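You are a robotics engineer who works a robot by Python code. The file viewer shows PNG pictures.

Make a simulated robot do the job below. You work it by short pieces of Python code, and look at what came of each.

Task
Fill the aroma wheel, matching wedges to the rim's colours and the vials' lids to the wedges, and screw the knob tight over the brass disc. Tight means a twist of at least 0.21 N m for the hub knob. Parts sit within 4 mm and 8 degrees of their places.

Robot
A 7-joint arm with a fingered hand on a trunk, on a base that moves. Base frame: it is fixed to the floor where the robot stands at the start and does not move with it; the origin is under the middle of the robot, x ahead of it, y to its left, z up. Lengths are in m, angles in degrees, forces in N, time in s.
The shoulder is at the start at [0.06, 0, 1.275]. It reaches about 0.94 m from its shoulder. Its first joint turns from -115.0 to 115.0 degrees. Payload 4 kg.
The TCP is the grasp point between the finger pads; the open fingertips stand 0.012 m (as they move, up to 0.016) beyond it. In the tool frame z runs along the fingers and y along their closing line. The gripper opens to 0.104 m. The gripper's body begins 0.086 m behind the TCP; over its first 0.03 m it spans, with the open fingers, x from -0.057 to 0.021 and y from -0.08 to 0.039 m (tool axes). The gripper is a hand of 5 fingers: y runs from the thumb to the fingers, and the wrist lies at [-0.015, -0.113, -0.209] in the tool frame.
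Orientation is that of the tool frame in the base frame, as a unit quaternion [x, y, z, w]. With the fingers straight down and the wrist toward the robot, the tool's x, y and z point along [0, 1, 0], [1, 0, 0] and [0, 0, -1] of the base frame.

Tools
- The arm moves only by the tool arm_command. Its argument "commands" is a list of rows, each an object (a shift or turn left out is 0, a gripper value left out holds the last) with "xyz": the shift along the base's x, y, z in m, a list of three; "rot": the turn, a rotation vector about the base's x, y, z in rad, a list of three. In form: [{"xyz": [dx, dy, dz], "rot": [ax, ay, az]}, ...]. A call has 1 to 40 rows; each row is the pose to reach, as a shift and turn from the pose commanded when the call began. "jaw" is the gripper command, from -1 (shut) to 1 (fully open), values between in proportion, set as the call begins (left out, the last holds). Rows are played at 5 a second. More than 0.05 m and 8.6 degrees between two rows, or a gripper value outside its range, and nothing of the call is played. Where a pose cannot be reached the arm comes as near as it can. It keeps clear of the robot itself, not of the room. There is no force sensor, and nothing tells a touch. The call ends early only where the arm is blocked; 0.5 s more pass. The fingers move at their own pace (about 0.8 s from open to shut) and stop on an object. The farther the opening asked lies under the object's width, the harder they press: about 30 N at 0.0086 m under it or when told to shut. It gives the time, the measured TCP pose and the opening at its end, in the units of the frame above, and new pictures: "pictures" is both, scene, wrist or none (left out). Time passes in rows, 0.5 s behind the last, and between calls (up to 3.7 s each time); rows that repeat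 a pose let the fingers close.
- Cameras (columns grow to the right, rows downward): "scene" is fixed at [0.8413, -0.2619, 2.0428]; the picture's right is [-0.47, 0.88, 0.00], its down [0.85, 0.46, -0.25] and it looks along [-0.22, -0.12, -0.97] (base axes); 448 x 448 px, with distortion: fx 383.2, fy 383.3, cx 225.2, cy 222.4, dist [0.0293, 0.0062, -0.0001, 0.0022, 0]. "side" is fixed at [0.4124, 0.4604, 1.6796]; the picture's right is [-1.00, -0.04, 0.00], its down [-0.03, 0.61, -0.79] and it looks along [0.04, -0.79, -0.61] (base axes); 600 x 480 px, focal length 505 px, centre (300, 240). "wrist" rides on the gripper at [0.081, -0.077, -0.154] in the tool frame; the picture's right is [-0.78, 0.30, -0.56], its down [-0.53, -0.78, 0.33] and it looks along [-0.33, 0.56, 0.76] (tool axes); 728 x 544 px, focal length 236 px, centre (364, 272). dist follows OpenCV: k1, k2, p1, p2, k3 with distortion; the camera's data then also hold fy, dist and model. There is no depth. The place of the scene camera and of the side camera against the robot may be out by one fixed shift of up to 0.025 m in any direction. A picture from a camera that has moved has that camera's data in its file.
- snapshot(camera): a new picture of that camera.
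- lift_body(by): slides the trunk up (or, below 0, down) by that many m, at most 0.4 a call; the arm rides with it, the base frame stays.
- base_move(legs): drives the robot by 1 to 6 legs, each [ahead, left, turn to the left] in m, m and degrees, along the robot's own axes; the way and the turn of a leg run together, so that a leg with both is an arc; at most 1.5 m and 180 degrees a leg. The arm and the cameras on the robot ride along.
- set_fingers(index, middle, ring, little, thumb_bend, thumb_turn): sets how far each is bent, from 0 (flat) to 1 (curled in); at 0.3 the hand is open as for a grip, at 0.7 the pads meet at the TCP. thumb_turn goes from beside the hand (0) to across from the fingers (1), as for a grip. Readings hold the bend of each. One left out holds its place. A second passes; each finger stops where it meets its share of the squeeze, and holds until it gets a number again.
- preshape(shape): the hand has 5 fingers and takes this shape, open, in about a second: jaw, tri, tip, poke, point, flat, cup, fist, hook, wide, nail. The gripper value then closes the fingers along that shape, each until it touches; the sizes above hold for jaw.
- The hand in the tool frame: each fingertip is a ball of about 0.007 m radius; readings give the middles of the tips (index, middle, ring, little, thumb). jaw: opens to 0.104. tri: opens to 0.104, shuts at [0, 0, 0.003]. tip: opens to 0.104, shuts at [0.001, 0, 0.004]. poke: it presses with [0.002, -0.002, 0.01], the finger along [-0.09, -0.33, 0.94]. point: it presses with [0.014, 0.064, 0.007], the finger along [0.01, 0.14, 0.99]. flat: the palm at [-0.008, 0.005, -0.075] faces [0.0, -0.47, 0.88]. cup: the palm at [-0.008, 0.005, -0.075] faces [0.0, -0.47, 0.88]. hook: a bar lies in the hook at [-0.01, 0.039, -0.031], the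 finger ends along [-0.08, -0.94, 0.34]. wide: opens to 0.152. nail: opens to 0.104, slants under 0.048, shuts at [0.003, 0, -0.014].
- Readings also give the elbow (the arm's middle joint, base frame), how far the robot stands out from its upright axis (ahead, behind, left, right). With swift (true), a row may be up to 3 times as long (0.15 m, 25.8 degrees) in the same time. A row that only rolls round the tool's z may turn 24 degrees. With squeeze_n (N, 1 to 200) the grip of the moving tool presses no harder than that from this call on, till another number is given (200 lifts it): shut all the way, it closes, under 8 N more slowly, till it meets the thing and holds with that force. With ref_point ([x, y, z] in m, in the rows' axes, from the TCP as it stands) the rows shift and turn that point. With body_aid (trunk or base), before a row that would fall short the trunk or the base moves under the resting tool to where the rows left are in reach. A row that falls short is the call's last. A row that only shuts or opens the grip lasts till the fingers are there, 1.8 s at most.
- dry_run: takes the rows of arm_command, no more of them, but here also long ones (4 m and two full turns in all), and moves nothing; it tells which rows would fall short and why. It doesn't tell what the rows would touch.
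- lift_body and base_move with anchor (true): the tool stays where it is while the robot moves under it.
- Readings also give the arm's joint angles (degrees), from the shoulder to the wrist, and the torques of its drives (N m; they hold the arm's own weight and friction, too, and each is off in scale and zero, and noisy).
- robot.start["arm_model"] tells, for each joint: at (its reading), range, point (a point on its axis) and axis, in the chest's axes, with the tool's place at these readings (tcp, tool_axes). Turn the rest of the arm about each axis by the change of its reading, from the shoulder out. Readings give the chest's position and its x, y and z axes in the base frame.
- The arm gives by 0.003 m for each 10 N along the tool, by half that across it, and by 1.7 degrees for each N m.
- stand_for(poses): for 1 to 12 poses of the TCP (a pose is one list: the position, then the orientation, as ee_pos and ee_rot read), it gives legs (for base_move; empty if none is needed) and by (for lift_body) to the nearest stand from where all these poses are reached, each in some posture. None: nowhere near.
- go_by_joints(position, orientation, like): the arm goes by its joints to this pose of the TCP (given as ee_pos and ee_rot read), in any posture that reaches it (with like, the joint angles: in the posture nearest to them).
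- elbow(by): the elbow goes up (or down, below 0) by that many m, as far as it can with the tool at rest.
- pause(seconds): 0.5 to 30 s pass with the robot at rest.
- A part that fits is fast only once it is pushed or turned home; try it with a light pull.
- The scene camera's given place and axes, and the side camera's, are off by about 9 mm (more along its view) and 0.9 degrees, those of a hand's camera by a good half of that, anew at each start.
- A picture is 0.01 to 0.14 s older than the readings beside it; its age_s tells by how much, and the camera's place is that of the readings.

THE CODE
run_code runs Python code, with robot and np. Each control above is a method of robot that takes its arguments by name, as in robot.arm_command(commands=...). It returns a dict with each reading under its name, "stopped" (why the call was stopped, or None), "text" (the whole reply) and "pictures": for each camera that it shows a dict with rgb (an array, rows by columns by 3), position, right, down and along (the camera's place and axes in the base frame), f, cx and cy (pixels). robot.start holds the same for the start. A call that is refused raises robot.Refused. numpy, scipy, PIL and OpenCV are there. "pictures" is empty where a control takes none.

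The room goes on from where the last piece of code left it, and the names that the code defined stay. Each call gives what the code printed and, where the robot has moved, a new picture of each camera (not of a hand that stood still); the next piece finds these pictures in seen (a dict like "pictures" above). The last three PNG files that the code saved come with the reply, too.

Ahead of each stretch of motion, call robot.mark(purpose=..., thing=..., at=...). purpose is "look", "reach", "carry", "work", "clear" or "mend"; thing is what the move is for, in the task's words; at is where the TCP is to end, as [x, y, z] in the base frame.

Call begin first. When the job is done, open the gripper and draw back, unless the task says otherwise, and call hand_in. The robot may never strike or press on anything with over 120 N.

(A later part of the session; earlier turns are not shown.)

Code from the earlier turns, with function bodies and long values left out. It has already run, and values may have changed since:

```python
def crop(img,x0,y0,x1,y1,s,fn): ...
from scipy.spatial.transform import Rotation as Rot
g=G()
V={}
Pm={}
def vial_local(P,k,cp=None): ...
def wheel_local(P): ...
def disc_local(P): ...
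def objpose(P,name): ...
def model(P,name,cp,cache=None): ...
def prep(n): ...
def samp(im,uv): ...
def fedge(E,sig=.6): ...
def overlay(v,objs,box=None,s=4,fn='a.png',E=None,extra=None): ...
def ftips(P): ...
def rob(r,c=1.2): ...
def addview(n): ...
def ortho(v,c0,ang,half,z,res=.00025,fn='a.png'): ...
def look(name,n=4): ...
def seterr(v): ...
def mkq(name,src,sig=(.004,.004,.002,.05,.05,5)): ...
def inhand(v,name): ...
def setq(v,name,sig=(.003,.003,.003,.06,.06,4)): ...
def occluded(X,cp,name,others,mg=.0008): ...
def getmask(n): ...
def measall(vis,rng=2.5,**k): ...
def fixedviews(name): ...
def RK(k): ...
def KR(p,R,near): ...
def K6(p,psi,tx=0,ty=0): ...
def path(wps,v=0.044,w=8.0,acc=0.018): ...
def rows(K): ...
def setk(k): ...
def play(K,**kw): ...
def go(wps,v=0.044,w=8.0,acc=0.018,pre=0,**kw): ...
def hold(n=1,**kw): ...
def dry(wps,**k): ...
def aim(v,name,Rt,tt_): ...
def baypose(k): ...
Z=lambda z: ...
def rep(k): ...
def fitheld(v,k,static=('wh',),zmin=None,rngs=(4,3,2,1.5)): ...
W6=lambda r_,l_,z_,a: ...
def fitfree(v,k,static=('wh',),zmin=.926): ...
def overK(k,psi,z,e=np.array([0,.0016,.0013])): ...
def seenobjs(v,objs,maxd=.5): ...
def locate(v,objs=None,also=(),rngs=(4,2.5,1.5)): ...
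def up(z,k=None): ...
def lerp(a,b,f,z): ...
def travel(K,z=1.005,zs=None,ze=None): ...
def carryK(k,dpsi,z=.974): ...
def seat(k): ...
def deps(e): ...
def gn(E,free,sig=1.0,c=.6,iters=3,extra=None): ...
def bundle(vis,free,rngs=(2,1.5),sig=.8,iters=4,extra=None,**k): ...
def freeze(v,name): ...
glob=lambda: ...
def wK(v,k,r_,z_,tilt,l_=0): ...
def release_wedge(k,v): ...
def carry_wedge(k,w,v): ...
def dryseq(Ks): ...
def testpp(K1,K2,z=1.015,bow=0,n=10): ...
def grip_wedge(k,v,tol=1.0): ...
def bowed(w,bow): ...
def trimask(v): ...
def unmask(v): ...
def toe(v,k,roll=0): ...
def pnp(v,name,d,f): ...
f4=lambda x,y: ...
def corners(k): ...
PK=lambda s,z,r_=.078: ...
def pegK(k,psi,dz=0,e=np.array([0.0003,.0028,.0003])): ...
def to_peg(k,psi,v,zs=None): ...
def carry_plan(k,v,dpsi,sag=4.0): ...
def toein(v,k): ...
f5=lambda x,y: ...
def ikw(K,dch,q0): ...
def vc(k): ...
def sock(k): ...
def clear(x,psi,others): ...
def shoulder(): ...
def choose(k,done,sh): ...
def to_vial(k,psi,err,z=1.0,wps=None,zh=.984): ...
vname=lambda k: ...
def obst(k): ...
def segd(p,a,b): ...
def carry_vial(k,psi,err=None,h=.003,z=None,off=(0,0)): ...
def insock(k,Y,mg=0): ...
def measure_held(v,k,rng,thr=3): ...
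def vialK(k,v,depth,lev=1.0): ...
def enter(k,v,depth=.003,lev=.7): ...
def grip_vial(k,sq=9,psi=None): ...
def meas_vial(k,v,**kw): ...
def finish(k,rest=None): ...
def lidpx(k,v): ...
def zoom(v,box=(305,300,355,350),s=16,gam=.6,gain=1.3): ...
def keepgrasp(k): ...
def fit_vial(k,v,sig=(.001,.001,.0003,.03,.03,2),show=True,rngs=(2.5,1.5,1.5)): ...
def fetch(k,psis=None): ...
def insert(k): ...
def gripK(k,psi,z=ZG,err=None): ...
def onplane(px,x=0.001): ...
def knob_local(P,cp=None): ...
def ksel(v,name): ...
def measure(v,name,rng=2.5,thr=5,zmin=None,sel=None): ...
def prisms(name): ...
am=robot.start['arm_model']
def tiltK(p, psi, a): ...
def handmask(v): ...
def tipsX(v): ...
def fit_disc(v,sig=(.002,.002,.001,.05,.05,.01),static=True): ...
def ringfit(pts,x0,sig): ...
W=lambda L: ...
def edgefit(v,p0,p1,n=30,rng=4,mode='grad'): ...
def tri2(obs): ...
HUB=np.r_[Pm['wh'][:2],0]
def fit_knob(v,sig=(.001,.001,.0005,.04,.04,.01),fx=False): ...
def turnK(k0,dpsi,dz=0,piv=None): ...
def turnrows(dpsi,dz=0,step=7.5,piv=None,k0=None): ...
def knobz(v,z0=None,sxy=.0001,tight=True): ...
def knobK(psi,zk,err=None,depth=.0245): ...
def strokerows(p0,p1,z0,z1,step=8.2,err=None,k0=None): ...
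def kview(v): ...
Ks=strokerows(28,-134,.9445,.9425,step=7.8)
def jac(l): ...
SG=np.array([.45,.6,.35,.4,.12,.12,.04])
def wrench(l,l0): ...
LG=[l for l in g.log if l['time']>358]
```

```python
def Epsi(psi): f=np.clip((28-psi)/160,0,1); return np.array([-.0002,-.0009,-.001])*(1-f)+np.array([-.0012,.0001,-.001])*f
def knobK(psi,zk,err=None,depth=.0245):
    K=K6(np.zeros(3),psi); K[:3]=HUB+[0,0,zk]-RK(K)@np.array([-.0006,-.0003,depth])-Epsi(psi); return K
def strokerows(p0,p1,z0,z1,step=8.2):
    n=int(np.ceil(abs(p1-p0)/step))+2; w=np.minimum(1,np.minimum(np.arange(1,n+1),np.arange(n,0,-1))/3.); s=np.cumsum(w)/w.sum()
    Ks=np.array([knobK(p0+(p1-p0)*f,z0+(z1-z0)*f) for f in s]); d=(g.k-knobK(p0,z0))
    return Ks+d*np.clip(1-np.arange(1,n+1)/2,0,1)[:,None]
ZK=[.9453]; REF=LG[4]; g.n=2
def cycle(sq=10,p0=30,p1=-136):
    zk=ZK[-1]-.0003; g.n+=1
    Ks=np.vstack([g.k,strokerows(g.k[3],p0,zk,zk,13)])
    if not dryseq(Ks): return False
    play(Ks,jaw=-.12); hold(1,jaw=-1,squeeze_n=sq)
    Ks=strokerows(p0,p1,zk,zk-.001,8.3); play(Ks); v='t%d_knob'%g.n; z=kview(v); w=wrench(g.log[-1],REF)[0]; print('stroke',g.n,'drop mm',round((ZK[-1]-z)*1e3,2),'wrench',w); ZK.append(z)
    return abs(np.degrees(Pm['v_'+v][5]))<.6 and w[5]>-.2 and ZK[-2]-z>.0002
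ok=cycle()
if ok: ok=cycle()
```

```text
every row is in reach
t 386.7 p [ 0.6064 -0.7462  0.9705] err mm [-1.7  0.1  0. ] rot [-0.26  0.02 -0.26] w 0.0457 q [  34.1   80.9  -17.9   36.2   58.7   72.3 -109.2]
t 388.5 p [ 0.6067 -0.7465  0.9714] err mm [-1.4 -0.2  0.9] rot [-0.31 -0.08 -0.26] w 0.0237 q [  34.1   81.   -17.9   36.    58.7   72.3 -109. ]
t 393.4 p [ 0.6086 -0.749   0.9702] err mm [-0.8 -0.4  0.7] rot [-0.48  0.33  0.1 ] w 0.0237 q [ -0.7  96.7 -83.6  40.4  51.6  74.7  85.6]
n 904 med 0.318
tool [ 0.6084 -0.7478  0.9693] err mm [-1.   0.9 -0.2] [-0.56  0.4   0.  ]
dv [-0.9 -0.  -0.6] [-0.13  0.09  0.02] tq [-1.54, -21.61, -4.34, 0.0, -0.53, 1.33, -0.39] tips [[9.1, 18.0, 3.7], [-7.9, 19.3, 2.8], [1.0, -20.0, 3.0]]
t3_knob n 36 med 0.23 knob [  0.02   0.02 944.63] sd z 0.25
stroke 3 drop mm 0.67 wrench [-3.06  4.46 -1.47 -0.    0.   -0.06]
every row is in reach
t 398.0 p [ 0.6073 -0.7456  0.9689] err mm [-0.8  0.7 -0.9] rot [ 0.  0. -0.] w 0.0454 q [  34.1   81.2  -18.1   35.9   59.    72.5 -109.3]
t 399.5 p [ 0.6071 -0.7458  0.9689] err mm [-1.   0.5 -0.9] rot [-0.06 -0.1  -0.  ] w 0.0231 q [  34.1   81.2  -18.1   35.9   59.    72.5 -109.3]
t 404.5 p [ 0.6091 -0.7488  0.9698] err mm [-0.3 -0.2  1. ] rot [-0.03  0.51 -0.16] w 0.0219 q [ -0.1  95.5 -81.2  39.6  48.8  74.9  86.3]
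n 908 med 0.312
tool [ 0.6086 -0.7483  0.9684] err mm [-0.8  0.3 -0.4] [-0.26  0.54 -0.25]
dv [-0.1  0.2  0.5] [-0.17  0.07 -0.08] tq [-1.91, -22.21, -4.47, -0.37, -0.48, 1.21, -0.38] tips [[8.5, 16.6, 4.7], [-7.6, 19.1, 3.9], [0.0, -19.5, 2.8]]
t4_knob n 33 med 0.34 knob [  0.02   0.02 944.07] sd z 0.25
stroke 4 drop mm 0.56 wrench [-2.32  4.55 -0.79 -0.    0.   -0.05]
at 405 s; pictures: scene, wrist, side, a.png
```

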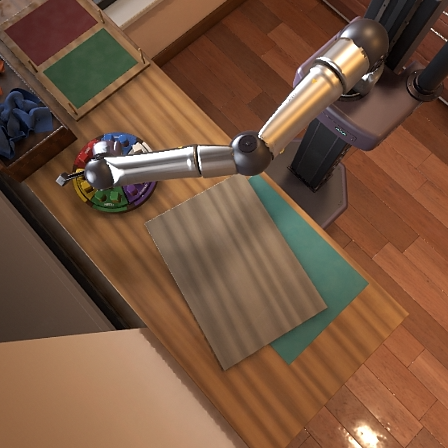

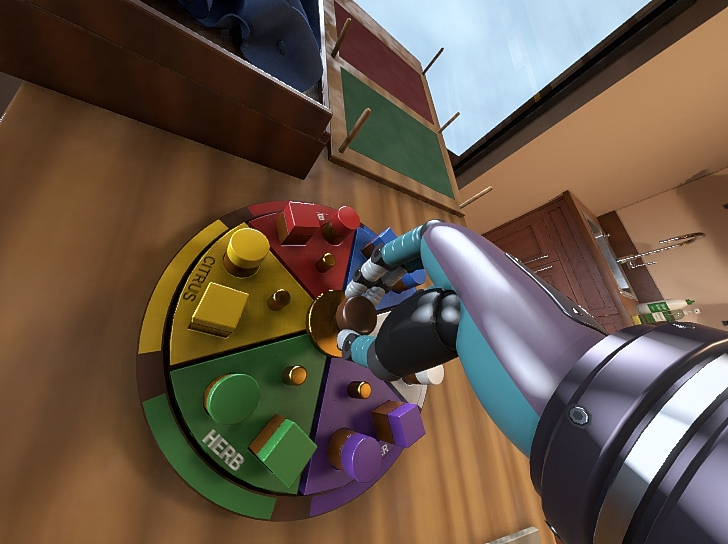

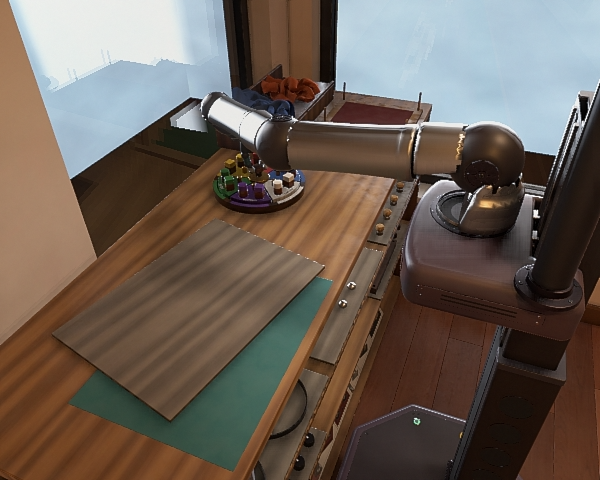

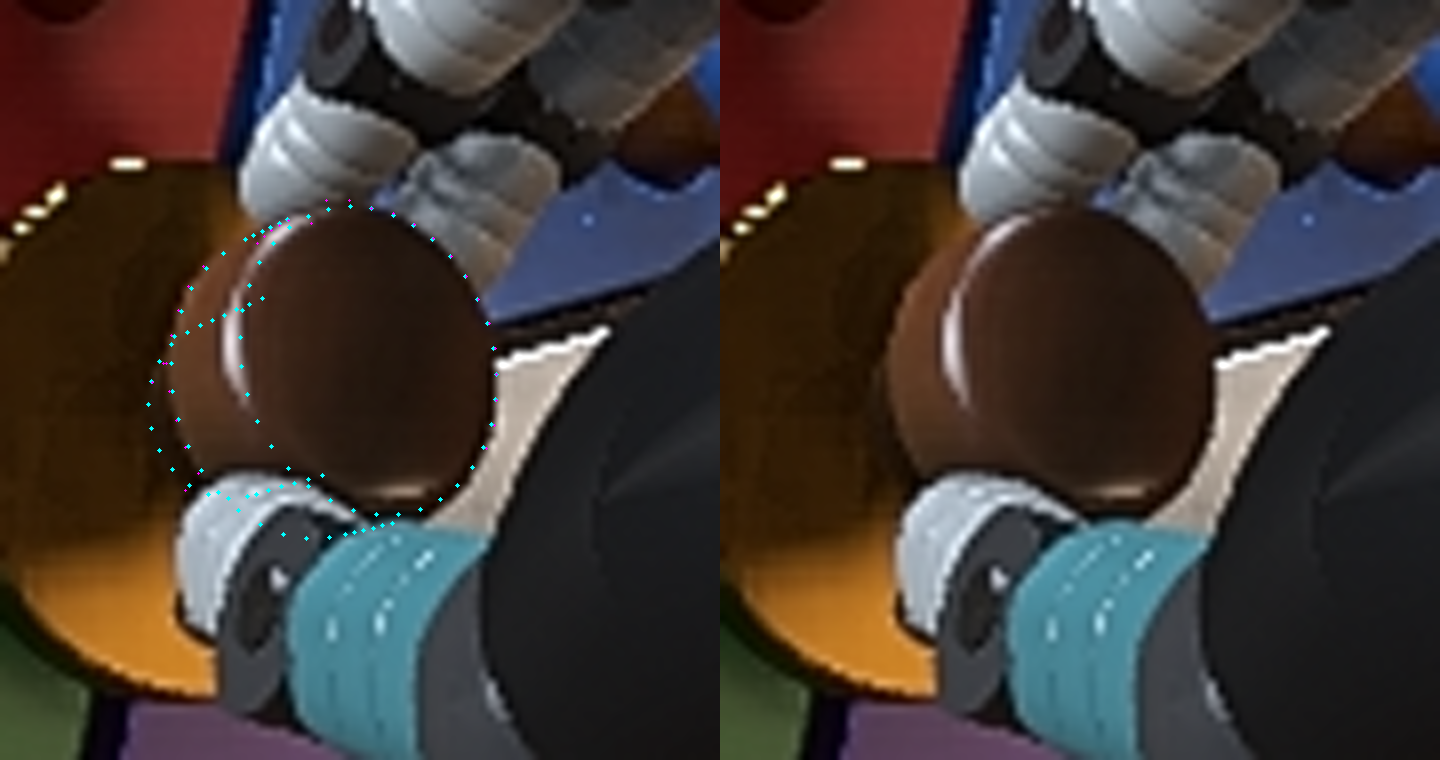

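```python
for i in range(4):
    ok=cycle()
    if not ok: break
print(ok,np.array(ZK)*1e3)
```

```text
every row is in reach
t 409.2 p [ 0.608  -0.7471  0.9688] err mm [-0.1 -0.8 -0.5] rot [-0.21 -0.14 -0.26] w 0.0463 q [  34.2   81.2  -17.7   35.8   58.6   72.2 -109.1]
t 410.6 p [ 0.6078 -0.7474  0.9686] err mm [-0.3 -1.1 -0.7] rot [-0.21 -0.14 -0.26] w 0.0232 q [  34.2   81.2  -17.7   35.8   58.6   72.2 -109. ]
t 415.5 p [ 0.6085 -0.7487  0.969 ] err mm [-0.9 -0.1  0.7] rot [-0.03  0.51 -0.05] w 0.023 q [  0.1  95.9 -81.3  39.1  49.   75.   86.5]
n 912 med 0.316
tool [ 0.6083 -0.7479  0.9674] err mm [-1.1  0.7 -0.9] [-0.2   0.61 -0.22]
dv [ 0.9 -0.2  0.4] [-0.18  0.05 -0.05] tq [-1.27, -23.03, -4.66, -1.04, -0.51, 0.48, -0.21] tips [[8.4, 18.0, 4.3], [-9.0, 19.4, 3.5], [0.7, -20.1, 3.1]]
t5_knob n 37 med 0.28 knob [  0.02   0.   943.45] sd z 0.24
stroke 5 drop mm 0.63 wrench [-0.53  1.73 -1.23 -0.    0.   -0.11]
every row is in reach
t 420.0 p [ 0.6058 -0.7464  0.9682] err mm [-2.3 -0.1 -0.4] rot [-0.16 -0.04 -0.26] w 0.0461 q [  34.2   81.2  -17.8   36.    58.8   72.1 -109.3]
t 421.5 p [ 0.609  -0.7466  0.969 ] err mm [ 0.9 -0.3  0.4] rot [-0.02 -0.26 -0.41] w 0.0228 q [  34.2   81.3  -17.8   35.7   58.8   72.2 -109. ]
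t 426.5 p [ 0.6082 -0.749   0.9684] err mm [-1.2 -0.4  0.8] rot [-0.23  0.35 -0.26] w 0.0212 q [  0.1  96.  -81.5  39.4  49.5  74.7  86.4]
n 909 med 0.318
tool [ 0.6083 -0.7482  0.9675] err mm [-1.1  0.4 -0.2] [-0.2   0.29 -0.26]
dv [ 1.2  0.1 -0.4] [-0.1   0.01 -0.12] tq [-2.65, -22.55, -4.54, -1.45, -0.14, 0.46, -0.3] tips [[7.9, 18.0, 4.0], [-8.5, 19.4, 4.9], [-1.3, -21.3, 3.2]]
t6_knob n 38 med 0.36 knob [  0.02   0.04 943.12] sd z 0.25
stroke 6 drop mm 0.33 wrench [ 0.52  2.87 -1.67 -0.    0.   -0.03]
every row is in reach
t 431.4 p [ 0.6081 -0.7479  0.9688] err mm [-0.  -1.6  0.5] rot [-0.2   0.11 -0.  ] w 0.0448 q [  34.3   81.6  -17.6   35.1   58.3   72.4 -108.9]
t 433.2 p [ 0.6076 -0.7482  0.9687] err mm [-0.5 -1.9  0.4] rot [-0.06 -0.1  -0.1 ] w 0.0221 q [  34.4   81.7  -17.5   35.1   58.3   72.4 -108.8]
t 438.7 p [ 0.6099 -0.7481  0.9675] err mm [0.5 0.5 0.2] rot [-0.38  0.28 -0.16] w 0.0246 q [ -0.1  95.9 -81.6  39.5  49.4  74.7  86.4]
n 900 med 0.317
tool [ 0.6089 -0.7484  0.9665] err mm [-0.5  0.3 -0.9] [-0.34  0.4  -0.17]
dv [ 0.7  1.1 -0.7] [-0.15  0.06 -0.1 ] tq [-0.81, -23.33, -4.95, -0.78, -0.69, 0.29, -0.2] tips [[8.8, 17.5, 4.0], [-9.9, 18.4, 3.7], [-0.2, -20.1, 4.1]]
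t7_knob n 37 med 0.3 knob [  0.02   0.03 942.44] sd z 0.25
stroke 7 drop mm 0.68 wrench [-0.67  0.69 -1.   -0.    0.   -0.08]
every row is in reach
t 443.5 p [ 0.6068 -0.7478  0.9677] err mm [-1.3 -1.5  0.1] rot [-0.11 -0.2  -0.  ] w 0.0461 q [  34.5   81.4  -17.1   35.3   57.9   72.3 -109. ]
t 445.4 p [ 0.6069 -0.7474  0.9674] err mm [-1.2 -1.1 -0.2] rot [ 0.04 -0.16 -0.  ] w 0.0251 q [  34.5   81.3  -17.1   35.6   58.    72.2 -109. ]
t 450.2 p [ 0.6089 -0.7494  0.9674] err mm [-0.5 -0.8  0.8] rot [-0.23  0.35  0.2 ] w 0.022 q [ -0.2  96.4 -82.1  39.6  49.9  74.4  86.3]
n 905 med 0.33
tool [ 0.6085 -0.7486  0.9661] err mm [-0.9  0.  -0.5] [-0.5   0.49  0.07]
dv [-0.3 -0.4  0.5] [-0.14  0.06 -0.06] tq [-0.85, -22.53, -4.47, -0.23, -0.6, 0.71, -0.25] tips [[9.4, 16.9, 3.9], [-9.0, 18.0, 4.2], [-1.1, -21.8, 2.4]]
t8_knob n 40 med 0.3 knob [  0.02   0.05 941.79] sd z 0.25
stroke 8 drop mm 0.65 wrench [-1.77  1.96 -1.73 -0.   -0.   -0.1 ]
True [945.3    944.6296 944.074  943.448  943.1168 942.4373 941.7873]
at 450 s; pictures: scene, wrist, side, a.png
```

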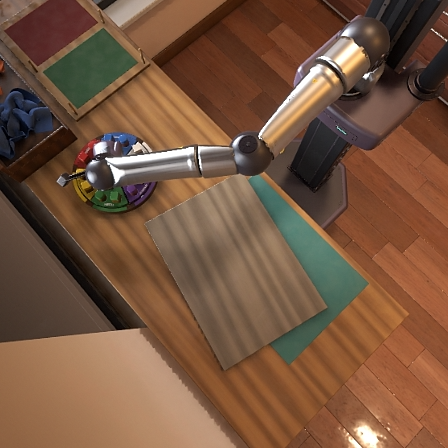

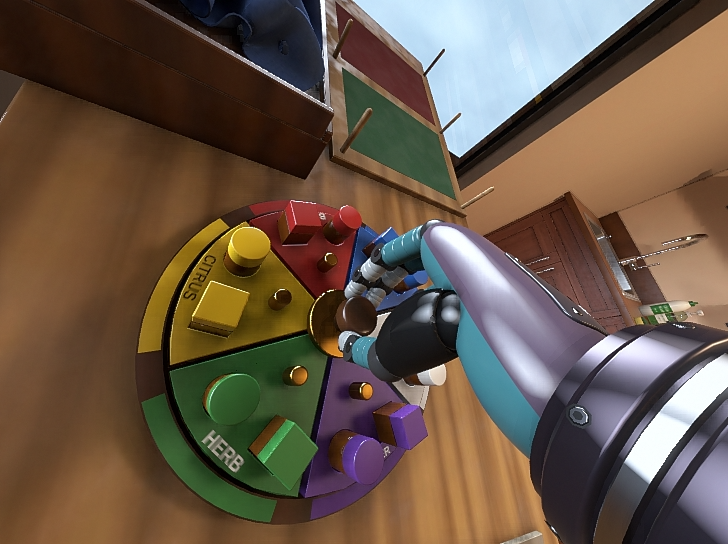

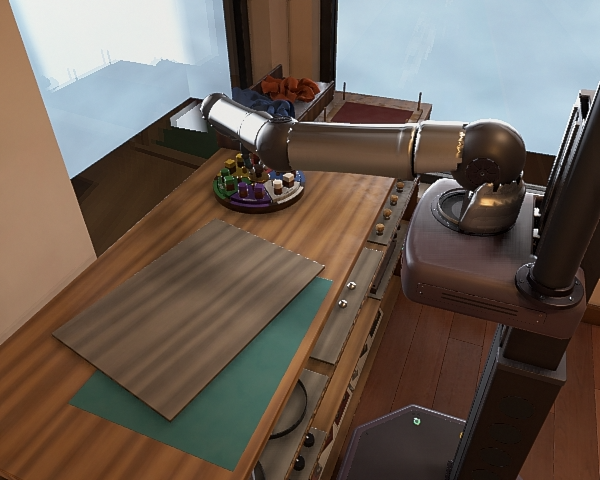

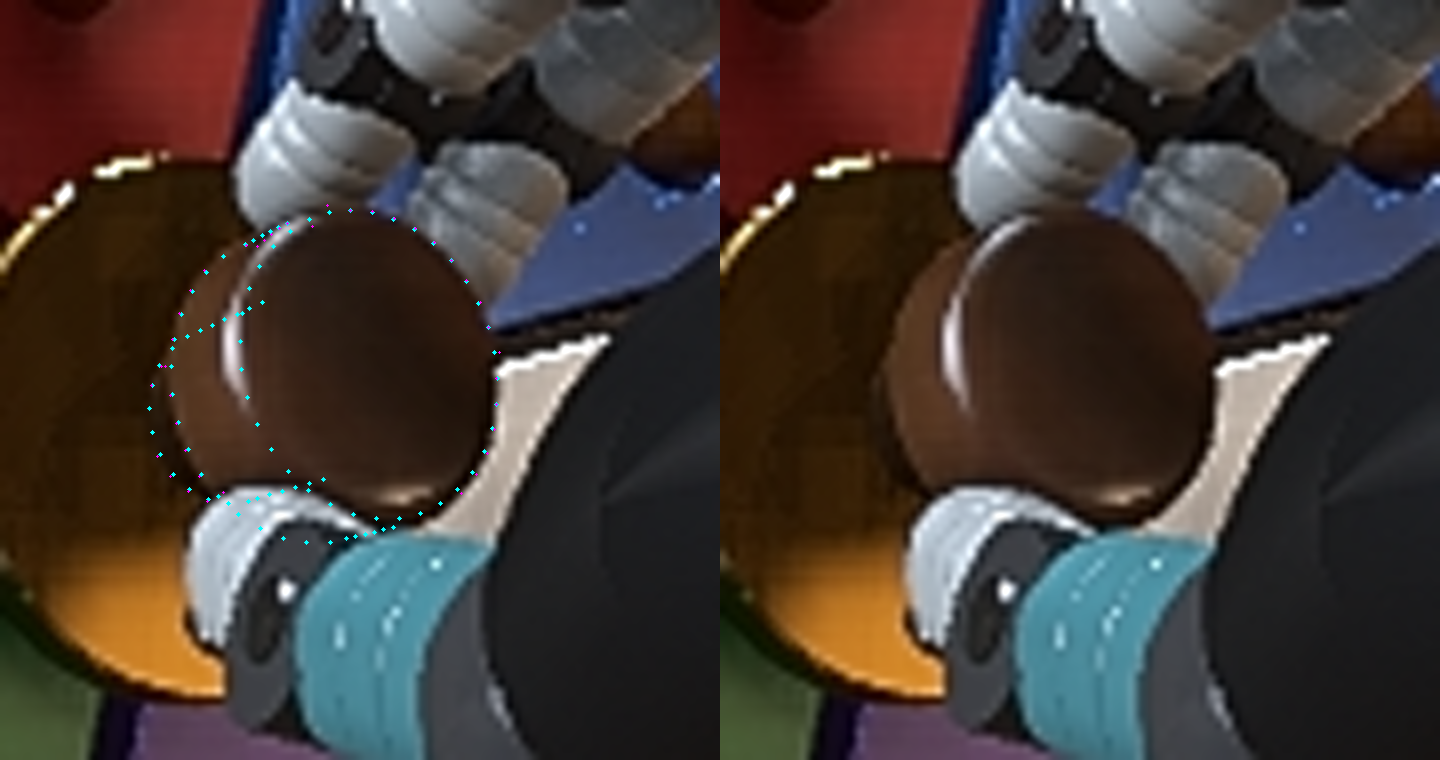

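```python
for i in range(3):
    ok=cycle()
    if not ok: break
print(ok,np.array(ZK)*1e3)
```

```text
every row is in reach
t 454.9 p [ 0.6067 -0.7479  0.9657] err mm [-1.4 -1.6 -1.3] rot [-0.21 -0.14 -0.1 ] w 0.0453 q [  34.5   81.5  -17.3   35.5   58.3   72.2 -109.1]
t 456.8 p [ 0.6067 -0.7481  0.9678] err mm [-1.4 -1.8  0.8] rot [-0.02 -0.26 -0.41] w 0.0234 q [  34.5   81.4  -17.2   35.8   58.4   72.  -109.2]
t 461.7 p [ 0.6094 -0.7486  0.9673] err mm [0.  0.  1.3] rot [-0.42  0.18  0.2 ] w 0.0236 q [ -0.3  95.8 -81.1  40.   49.   74.1  86.2]
n 894 med 0.328
tool [ 0.6084 -0.7483  0.9656] err mm [-1.   0.3 -0.4] [-0.48  0.35  0.02]
dv [-0.3 -0.4  0.5] [-0.16  0.05 -0.04] tq [-0.38, -22.29, -4.73, -0.16, -0.66, 0.75, -0.24] tips [[10.0, 17.5, 4.2], [-9.7, 19.0, 3.7], [0.3, -20.9, 2.4]]
t9_knob n 36 med 0.27 knob [  0.02   0.   941.29] sd z 0.25
stroke 9 drop mm 0.5 wrench [-2.14  1.68 -1.76  0.   -0.   -0.12]
every row is in reach
t 467.1 p [ 0.6092 -0.7462  0.9666] err mm [1.1 0.1 0.1] rot [-0.06 -0.1  -0.26] w 0.0466 q [  34.4   81.6  -17.    35.4   57.9   71.9 -108.8]
t 469.0 p [ 0.6094 -0.7465  0.9663] err mm [ 1.3 -0.2 -0.2] rot [-0.06 -0.1  -0.26] w 0.0256 q [  34.5   81.7  -16.9   35.2   57.9   72.  -108.7]
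t 474.1 p [ 0.6103 -0.7507  0.9669] err mm [ 0.9 -2.1  1.4] rot [-0.53  0.22 -0.05] w 0.0259 q [ -0.3  95.7 -81.5  39.8  49.1  74.4  86.4]
n 895 med 0.314
tool [ 0.6096 -0.7495  0.9662] err mm [ 0.2 -0.9  0.7] [-0.69  0.3  -0.02]
dv [ 1.1  0.1 -0.3] [-0.14  0.09 -0.1 ] tq [-1.95, -22.92, -3.75, -0.3, -0.28, 1.65, -0.31] tips [[9.3, 16.1, 4.0], [-9.1, 19.2, 2.2], [1.4, -20.6, 1.8]]
t10_knob n 34 med 0.28 knob [  0.01   0.01 941.22] sd z 0.25
stroke 10 drop mm 0.07 wrench [-2.57  6.25 -0.51  0.   -0.   -0.23]
False [945.3    944.6296 944.074  943.448  943.1168 942.4373 941.7873 941.2888 941.2195]
at 474 s; pictures: scene, wrist, side, a.png
```

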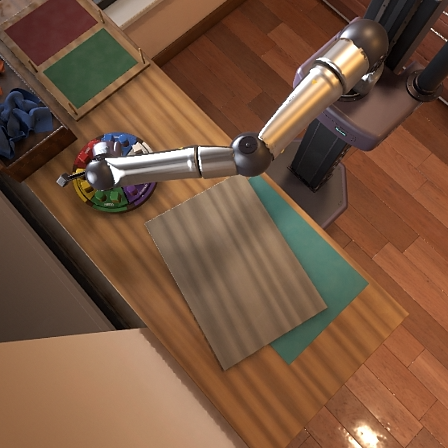

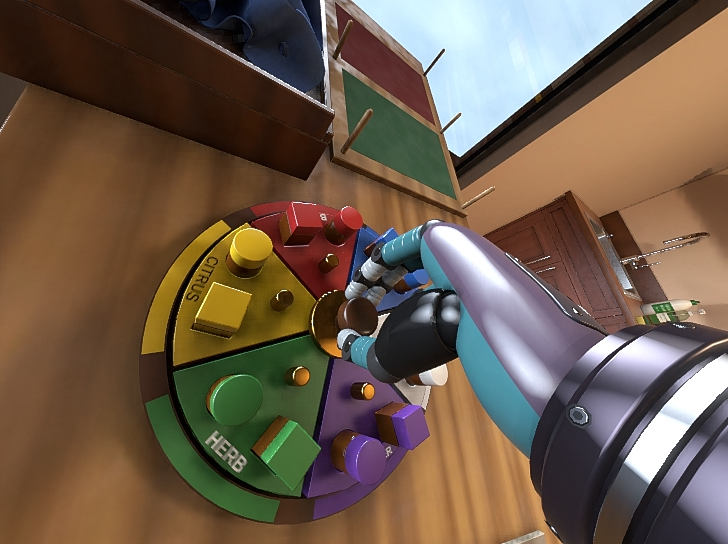

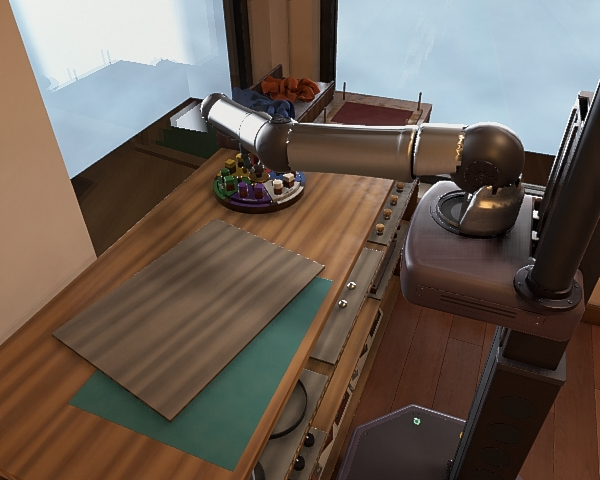

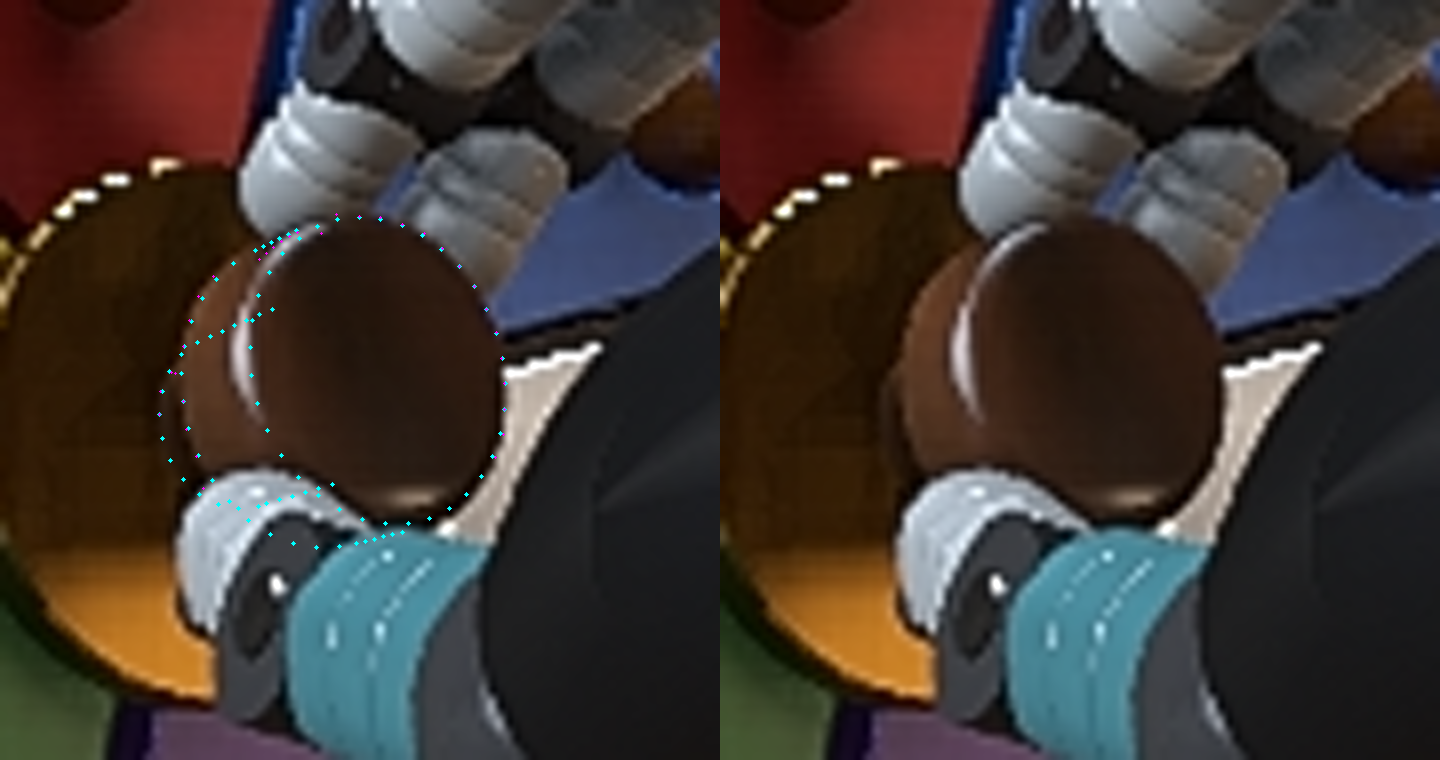

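```python
l10=g.log[-1]; zk=.9403
Ks=np.vstack([g.k,strokerows(g.k[3],-66,zk,zk,13)])
if dryseq(Ks):
    play(Ks,jaw=-.12); lo=g.log[-1]; kview('w10_knob')
    hold(1,jaw=-1,squeeze_n=24); lc=g.log[-1]; print('closed',wrench(lc,lo)[0],(np.array(lc['fingertips'])[[0,1,4]]*1e3).tolist())
    play(strokerows(-66,-96,zk,zk-.0007,5)); l11=g.log[-1]; kview('t11_knob'); print('raw (gravity not removed)',wrench(l11,lo))
```

```text
every row is in reach
t 478.0 p [ 0.6075 -0.7477  0.967 ] err mm [-1.9 -0.1  1.2] rot [-0.18  0.31 -0.1 ] w 0.0463 q [  2.3  72.6 -43.9  74.6  74.   18.6 -26.8]
n 907 med 0.286
tool [ 0.6076 -0.7483  0.9654] err mm [-1.9 -0.7 -0.4] [-0.17  0.29 -0.04]
dv [ 1.1  1.2 -0.8] [-0.08  0.04 -0.01] tq [-1.03, -22.86, -5.05, -4.69, 0.32, -0.6, -0.29] tips [[9.2, 31.1, 3.7], [-8.6, 30.0, 4.0], [0.3, -31.2, 2.8]]
w10_knob n 50 med 0.41 knob [ -0.03   0.06 941.67] sd z 0.26
t 479.8 p [ 0.6088 -0.749   0.9662] err mm [-0.6 -1.4  0.4] rot [-0.16  0.2   0.01] w 0.019 q [  2.4  72.6 -43.8  74.6  74.   18.5 -26.9]
closed [-1.03  0.84 -1.69  0.    0.   -0.1 ] [[8.8, 17.4, 3.7], [-9.1, 16.5, 4.3], [-0.3, -20.8, 3.1]]
t 482.1 p [ 0.6086 -0.7495  0.9667] err mm [-0.9 -1.4  1.6] rot [-0.33  0.36  0.61] w 0.0183 q [ -8.9  88.9 -69.9  66.1  59.7  38.7  33.7]
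n 909 med 0.278
tool [ 0.6082 -0.7489  0.9658] err mm [-1.3 -0.8  0.7] [-0.44  0.43  0.54]
dv [ 2.  -0.1 -0.2] [-0.1  -0.01 -0.03] tq [-1.06, -20.01, -5.93, -1.23, -0.09, 0.24, -0.08] tips [[8.8, 15.0, 3.4], [-7.5, 16.8, 3.7], [-5.2, -20.0, 2.0]]
t11_knob n 38 med 0.4 knob [  0.01   0.03 941.39] sd z 0.26
raw (gravity not removed) (array([-4.31,  2.38,  1.34, -0.01,  0.  , -0.48]), array([0.65, 1.04, 1.29, 0.05, 0.05, 0.08]), array([-1.61,  2.08, -0.79,  1.02,  0.04, -0.11,  0.01]))
at 482 s; pictures: scene, wrist, side, a.png
```

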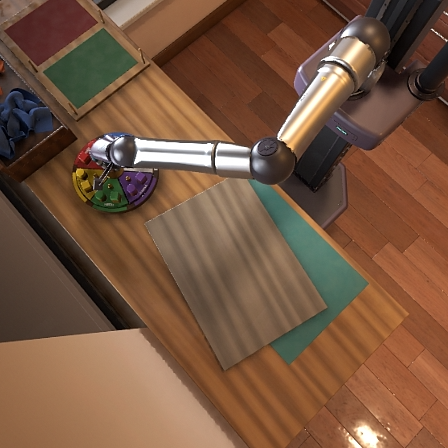

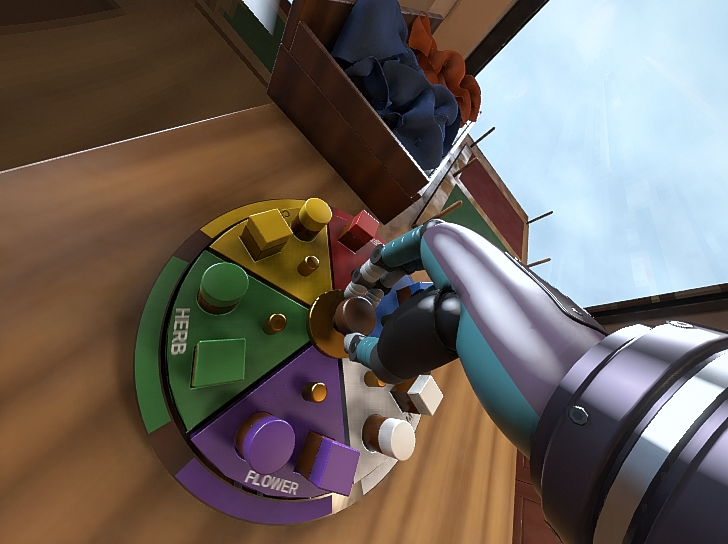

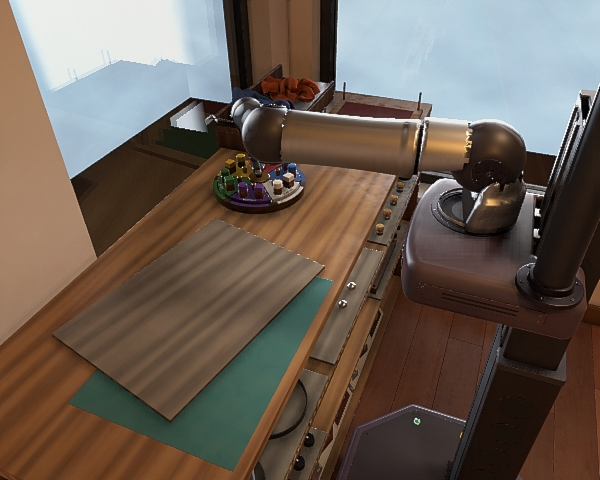

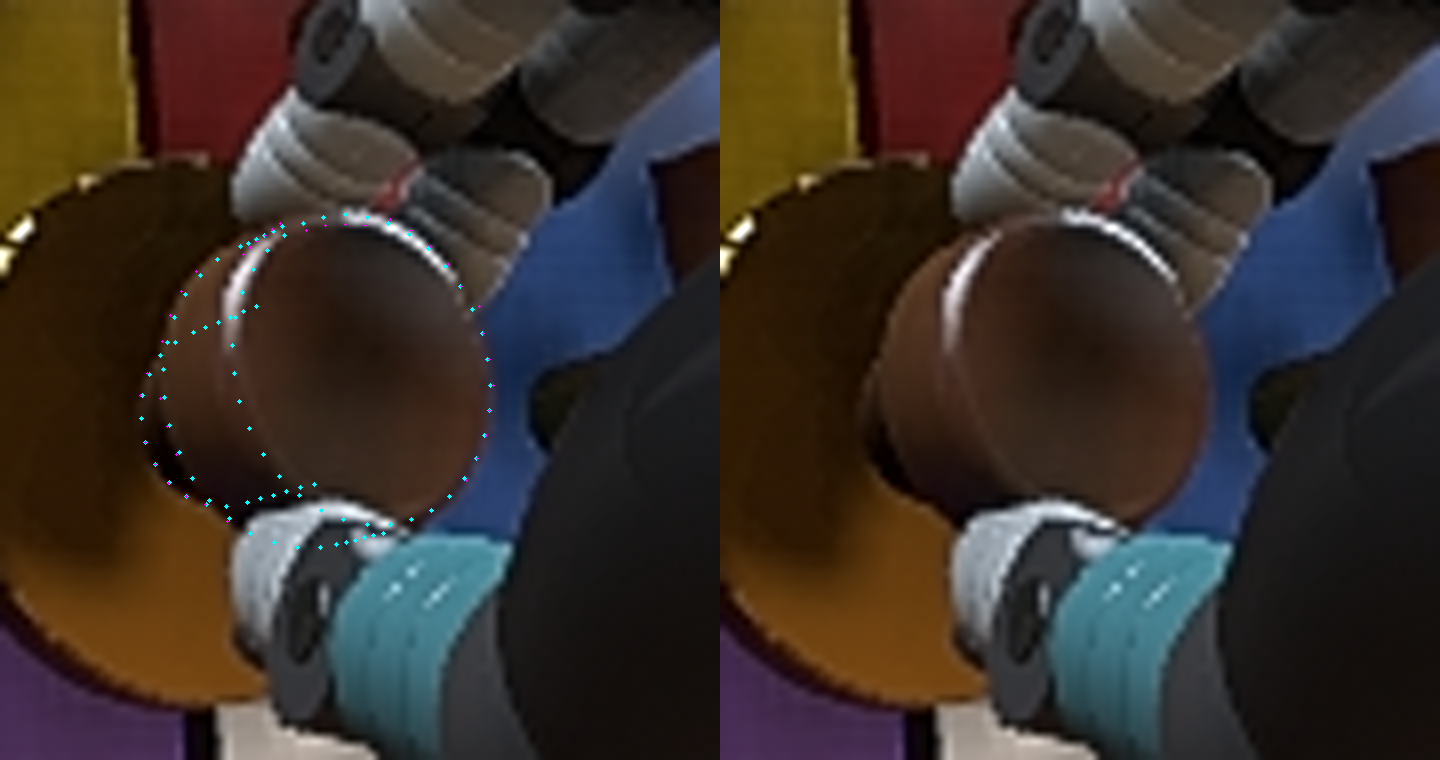

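```python
def feats(l):
    q=np.array(l['joint angles']); A=np.array(l['chest axes']).T; P=np.array(am['point']).copy(); Ax=np.array(am['axis']).copy(); Rs=[np.eye(3) for i in range(7)]
    for i in range(7):
        R=Rot.from_rotvec(Ax[i]*np.radians(q[i]-am['at'][i])).as_matrix(); P[i+1:]=(P[i+1:]-P[i])@R.T+P[i]; Ax[i+1:]=Ax[i+1:]@R.T
        for j in range(i,7): Rs[j]=R@Rs[j]
    gz=A.T@np.array([0,0,9.81]); return [np.r_[[Ax[i]@np.cross(Rs[j][:,k],gz) for j in range(i,7) for k in range(3)],1.] for i in range(7)]
FL=[l for l in g.log if 'joint torques' in l and l['time']>20 and (l['time']<361 or l['gripper_width']>.04)]; F=[feats(l) for l in FL]; Tq=np.array([l['joint torques'] for l in FL]); co=[]; sds=[]
for i in range(7):
    X=np.array([f[i] for f in F]); w=np.ones(len(X))
    for it in range(8):
        c=np.linalg.solve(X.T@(X*w[:,None])+1e-3*np.eye(X.shape[1]),X.T@(w*Tq[:,i])); r_=Tq[:,i]-X@c; s=1.48*np.median(np.abs(r_)); w=1/(1+(r_/(2.5*s))**2)
    co.append(c); sds.append(s)
sds=np.array(sds); print(len(FL),sds.round(3))
def wrench2(l):
    J,_=jac(l); d=np.array(l['joint torques'])-np.array([f@c for f,c in zip(feats(l),co)]); pr=np.array([20,20,20,.06,.06,1.])
    C=np.linalg.inv(J.T@(J/(sds**2)[:,None])+np.diag(1/pr**2)); w=C@(J.T@(d/sds**2)); return w.round(2),np.sqrt(C[5,5]).round(3)
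for l in g.log:
    if l['time']>366: print(l['time'],l['gripper_width'],*wrench2(l))
```

```text
175 [0.366 0.45  0.212 0.281 0.057 0.066 0.041]
367.4 0.0234 [-1.43  3.98 -4.39  0.    0.01 -0.06] 0.059
369.1 0.0445 [ 0.02 -0.29 -0.37  0.02  0.   -0.  ] 0.058
374.8 0.0445 [ 0.11  0.16 -0.22 -0.02  0.02 -0.02] 0.057
376.2 0.0239 [-0.39 -0.71 -0.11  0.01 -0.    0.04] 0.057
381.3 0.0217 [-2.62  4.61 -2.9   0.03 -0.02 -0.1 ] 0.058
382.1 0.0218 [-1.67  3.69  5.08  0.02 -0.02  0.04] 0.058
386.7 0.0457 [-0.13  0.02 -0.27  0.01 -0.01  0.06] 0.055
388.5 0.0237 [-0.36 -1.22 -0.29  0.    0.01 -0.02] 0.055
393.4 0.0237 [-2.77  3.79 -1.82  0.    0.   -0.05] 0.057
398.0 0.0454 [-0.1   0.13 -0.14  0.01 -0.01  0.01] 0.055
399.5 0.0231 [ 0.71 -0.17  0.11  0.    0.02 -0.03] 0.055
404.5 0.0219 [-2.2   3.7  -1.31  0.   -0.   -0.04] 0.057
409.2 0.0463 [-0.4   0.12  0.03  0.    0.   -0.02] 0.055
410.6 0.0232 [ 0.88 -0.22 -0.16  0.01  0.01  0.  ] 0.055
415.5 0.023 [-0.4   0.87 -1.76  0.    0.01 -0.09] 0.057
420.0 0.0461 [-0.35 -0.16  0.07  0.01 -0.01  0.03] 0.055
421.5 0.0228 [-0.45  0.01 -0.72  0.01 -0.01  0.  ] 0.055
426.5 0.0212 [ 0.67  2.05 -2.1   0.    0.   -0.01] 0.057
431.4 0.0448 [-0.3   0.1  -0.02  0.01 -0.   -0.04] 0.055
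433.2 0.0221 [ 0.58 -0.28 -0.2   0.    0.    0.04] 0.055
438.7 0.0246 [-0.55 -0.16 -1.55  0.    0.01 -0.06] 0.057
443.5 0.0461 [-0.65 -0.06  0.43  0.01 -0.   -0.02] 0.055
445.4 0.0251 [-1.33 -0.53  0.64 -0.01  0.    0.02] 0.055
450.2 0.022 [-1.59  1.14 -2.24  0.01 -0.   -0.09] 0.057
454.9 0.0453 [ 0.23 -0.26 -0.15 -0.   -0.02  0.01] 0.055
456.8 0.0234 [-1.77 -1.45 -0.12  0.   -0.01  0.01] 0.055
461.7 0.0236 [-2.    0.88 -2.25  0.02 -0.01 -0.1 ] 0.057
467.1 0.0466 [-0.51  0.05  0.08  0.01 -0.01 -0.03] 0.055
469.0 0.0256 [-0.31 -0.45  0.08 -0.    0.01  0.  ] 0.055
474.1 0.0259 [-2.43  5.42 -1.11  0.03 -0.01 -0.22] 0.057
478.0 0.0463 [ 0.31 -0.51 -0.61  0.   -0.03  0.06] 0.066
479.8 0.019 [-1.2   0.69 -1.66  0.02  0.01 -0.02] 0.066
482.1 0.0183 [-0.96  1.14 -2.93  0.01  0.01 -0.28] 0.061
at 482 s; pictures: none, as the robot has not moved
```

```python
play(strokerows(-96,-118,zk-.0007,zk-.0009,4.5)); l12=g.log[-1]; kview('t12_knob'); print(wrench2(l12))
```

```text
t 483.9 p [ 0.6077 -0.7473  0.9671] err mm [-1.8  1.1  2.2] rot [-0.47  0.47  0.93] w 0.0186 q [ -6.8  94.9 -79.3  54.5  53.8  57.5  63.8]
n 925 med 0.313
tool [ 0.6071 -0.7487  0.9657] err mm [-2.4 -0.2  0.8] [-0.57  0.41  0.92]
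dv [ 0.9  0.4 -0.8] [-0.07  0.1   0.16] tq [-1.33, -21.5, -5.68, -1.75, 0.17, -0.25, 0.3] tips [[8.8, 15.0, 3.4], [-7.5, 16.8, 3.7], [-4.0, -20.8, 1.6]]
t12_knob n 38 med 0.28 knob [  0.01   0.04 941.33] sd z 0.25
(array([ 2.65, -1.46, -3.88,  0.  ,  0.02, -0.57]), np.float64(0.058))
at 484 s; pictures: scene, wrist, side, a.png
```

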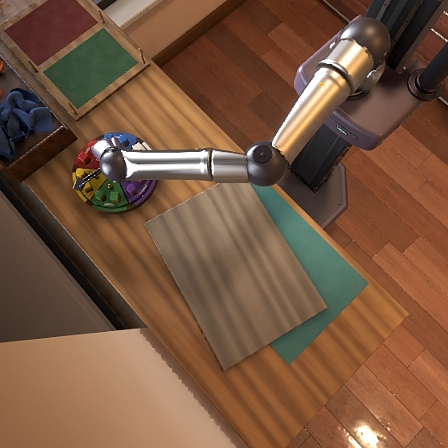

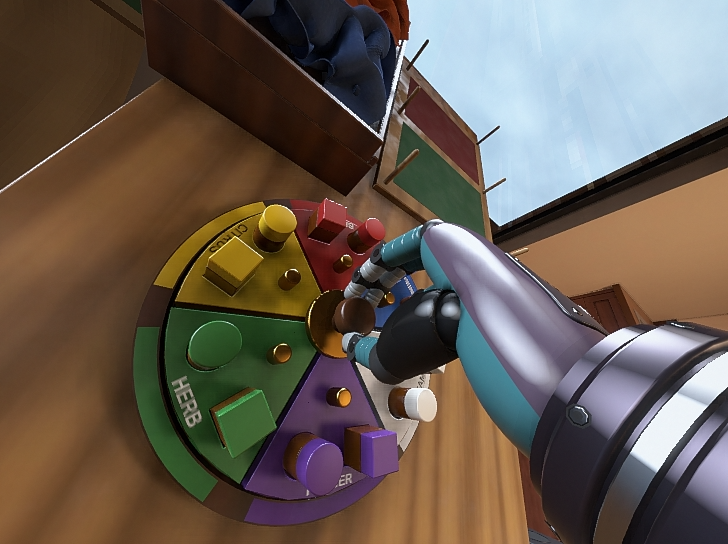

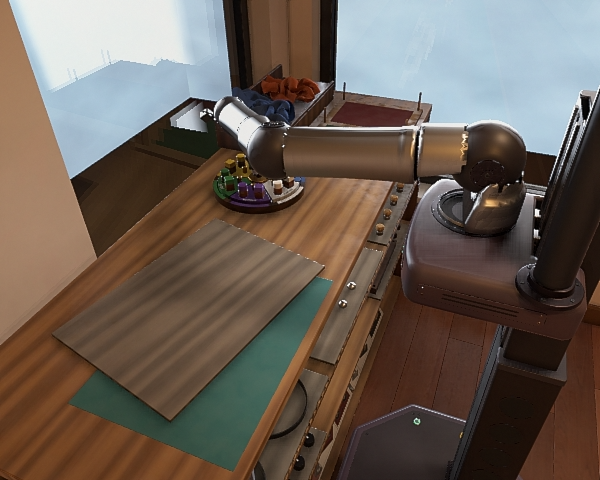

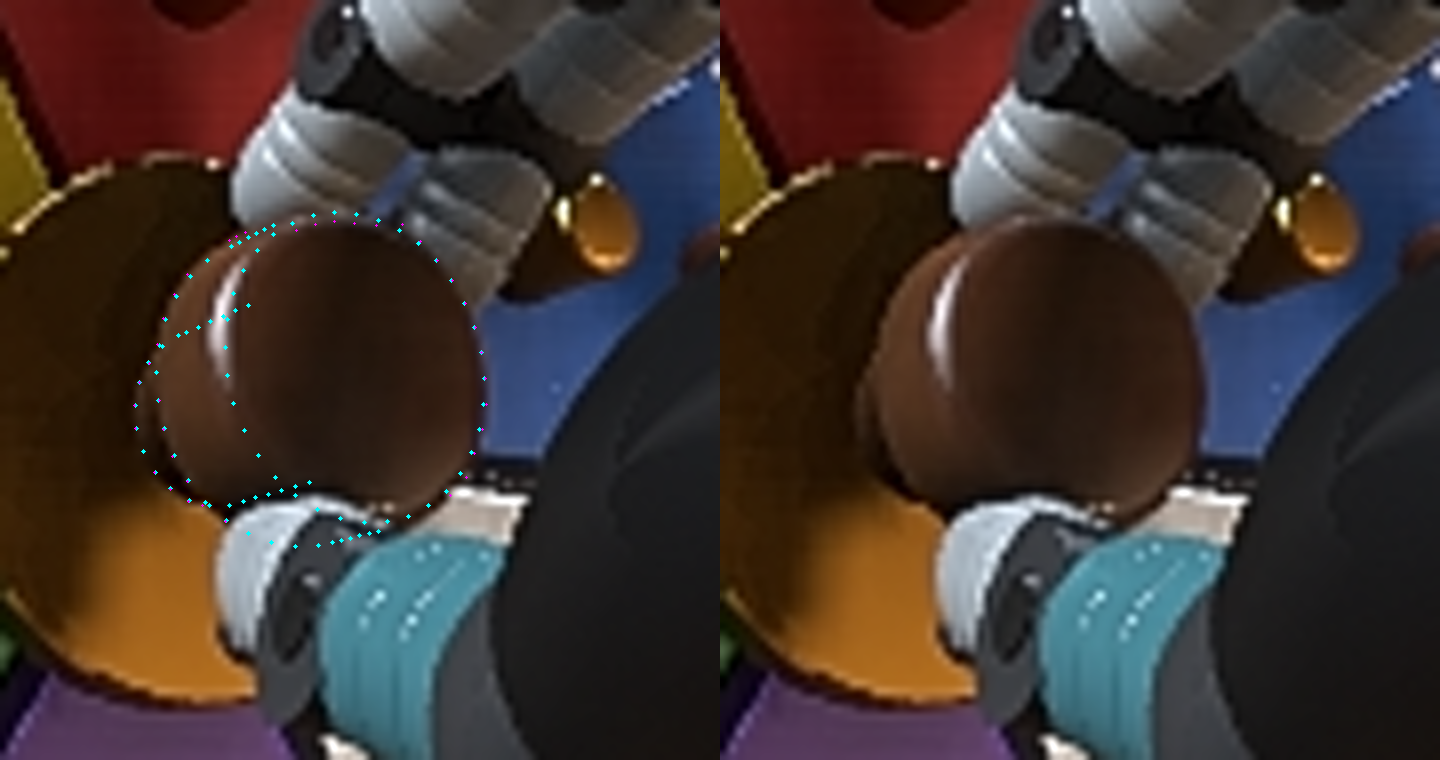

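```python
Kf=K6([.53,-.61,1.075],-85)
robot.mark(purpose='clear',thing='hub knob',at=[float(x) for x in Kf[:3]])
Ks=np.vstack([g.k,g.k,path([up(1.003)])])
if dryseq(Ks) and dryseq([up(1.003),lerp(g.k,Kf,.3,1.04),Kf]):
    play(Ks,jaw=-.05); print(wrench2(g.log[-1])); look('end0'); handmask('end0')
    go([lerp(g.k,Kf,.3,1.04),Kf],jaw=1); look('end1',8); fixedviews('end1')
    crop(V['end1']['rgb'],170,90,470,390,3,'a.png'); crop(V['Send1']['rgb'],62,120,172,230,8,'b.png'); crop(V['Dend1']['rgb'],200,135,320,225,9,'c.png')
```

```text
every row is in reach
every row is in reach
t 487.1 p [ 0.6093 -0.7486  1.0037] err mm [-0.2 -0.2  0.7] rot [-0.39  0.33 -0.02] w 0.0501 q [ -7.4  91.2 -79.8  55.8  52.2  59.9  62.7]
(array([-0.11,  0.28,  0.81,  0.01,  0.01, -0.08]), np.float64(0.058))
t 489.8 p [ 0.5301 -0.609   1.0744] err mm [ 0.1  1.  -0.6] rot [-0.12  0.22  0.04] w 0.0985 q [-31.2  62.4 -69.  107.   65.2  27.    2.5]
at 490 s; pictures: scene, wrist, side, a.png, b.png, c.png
```

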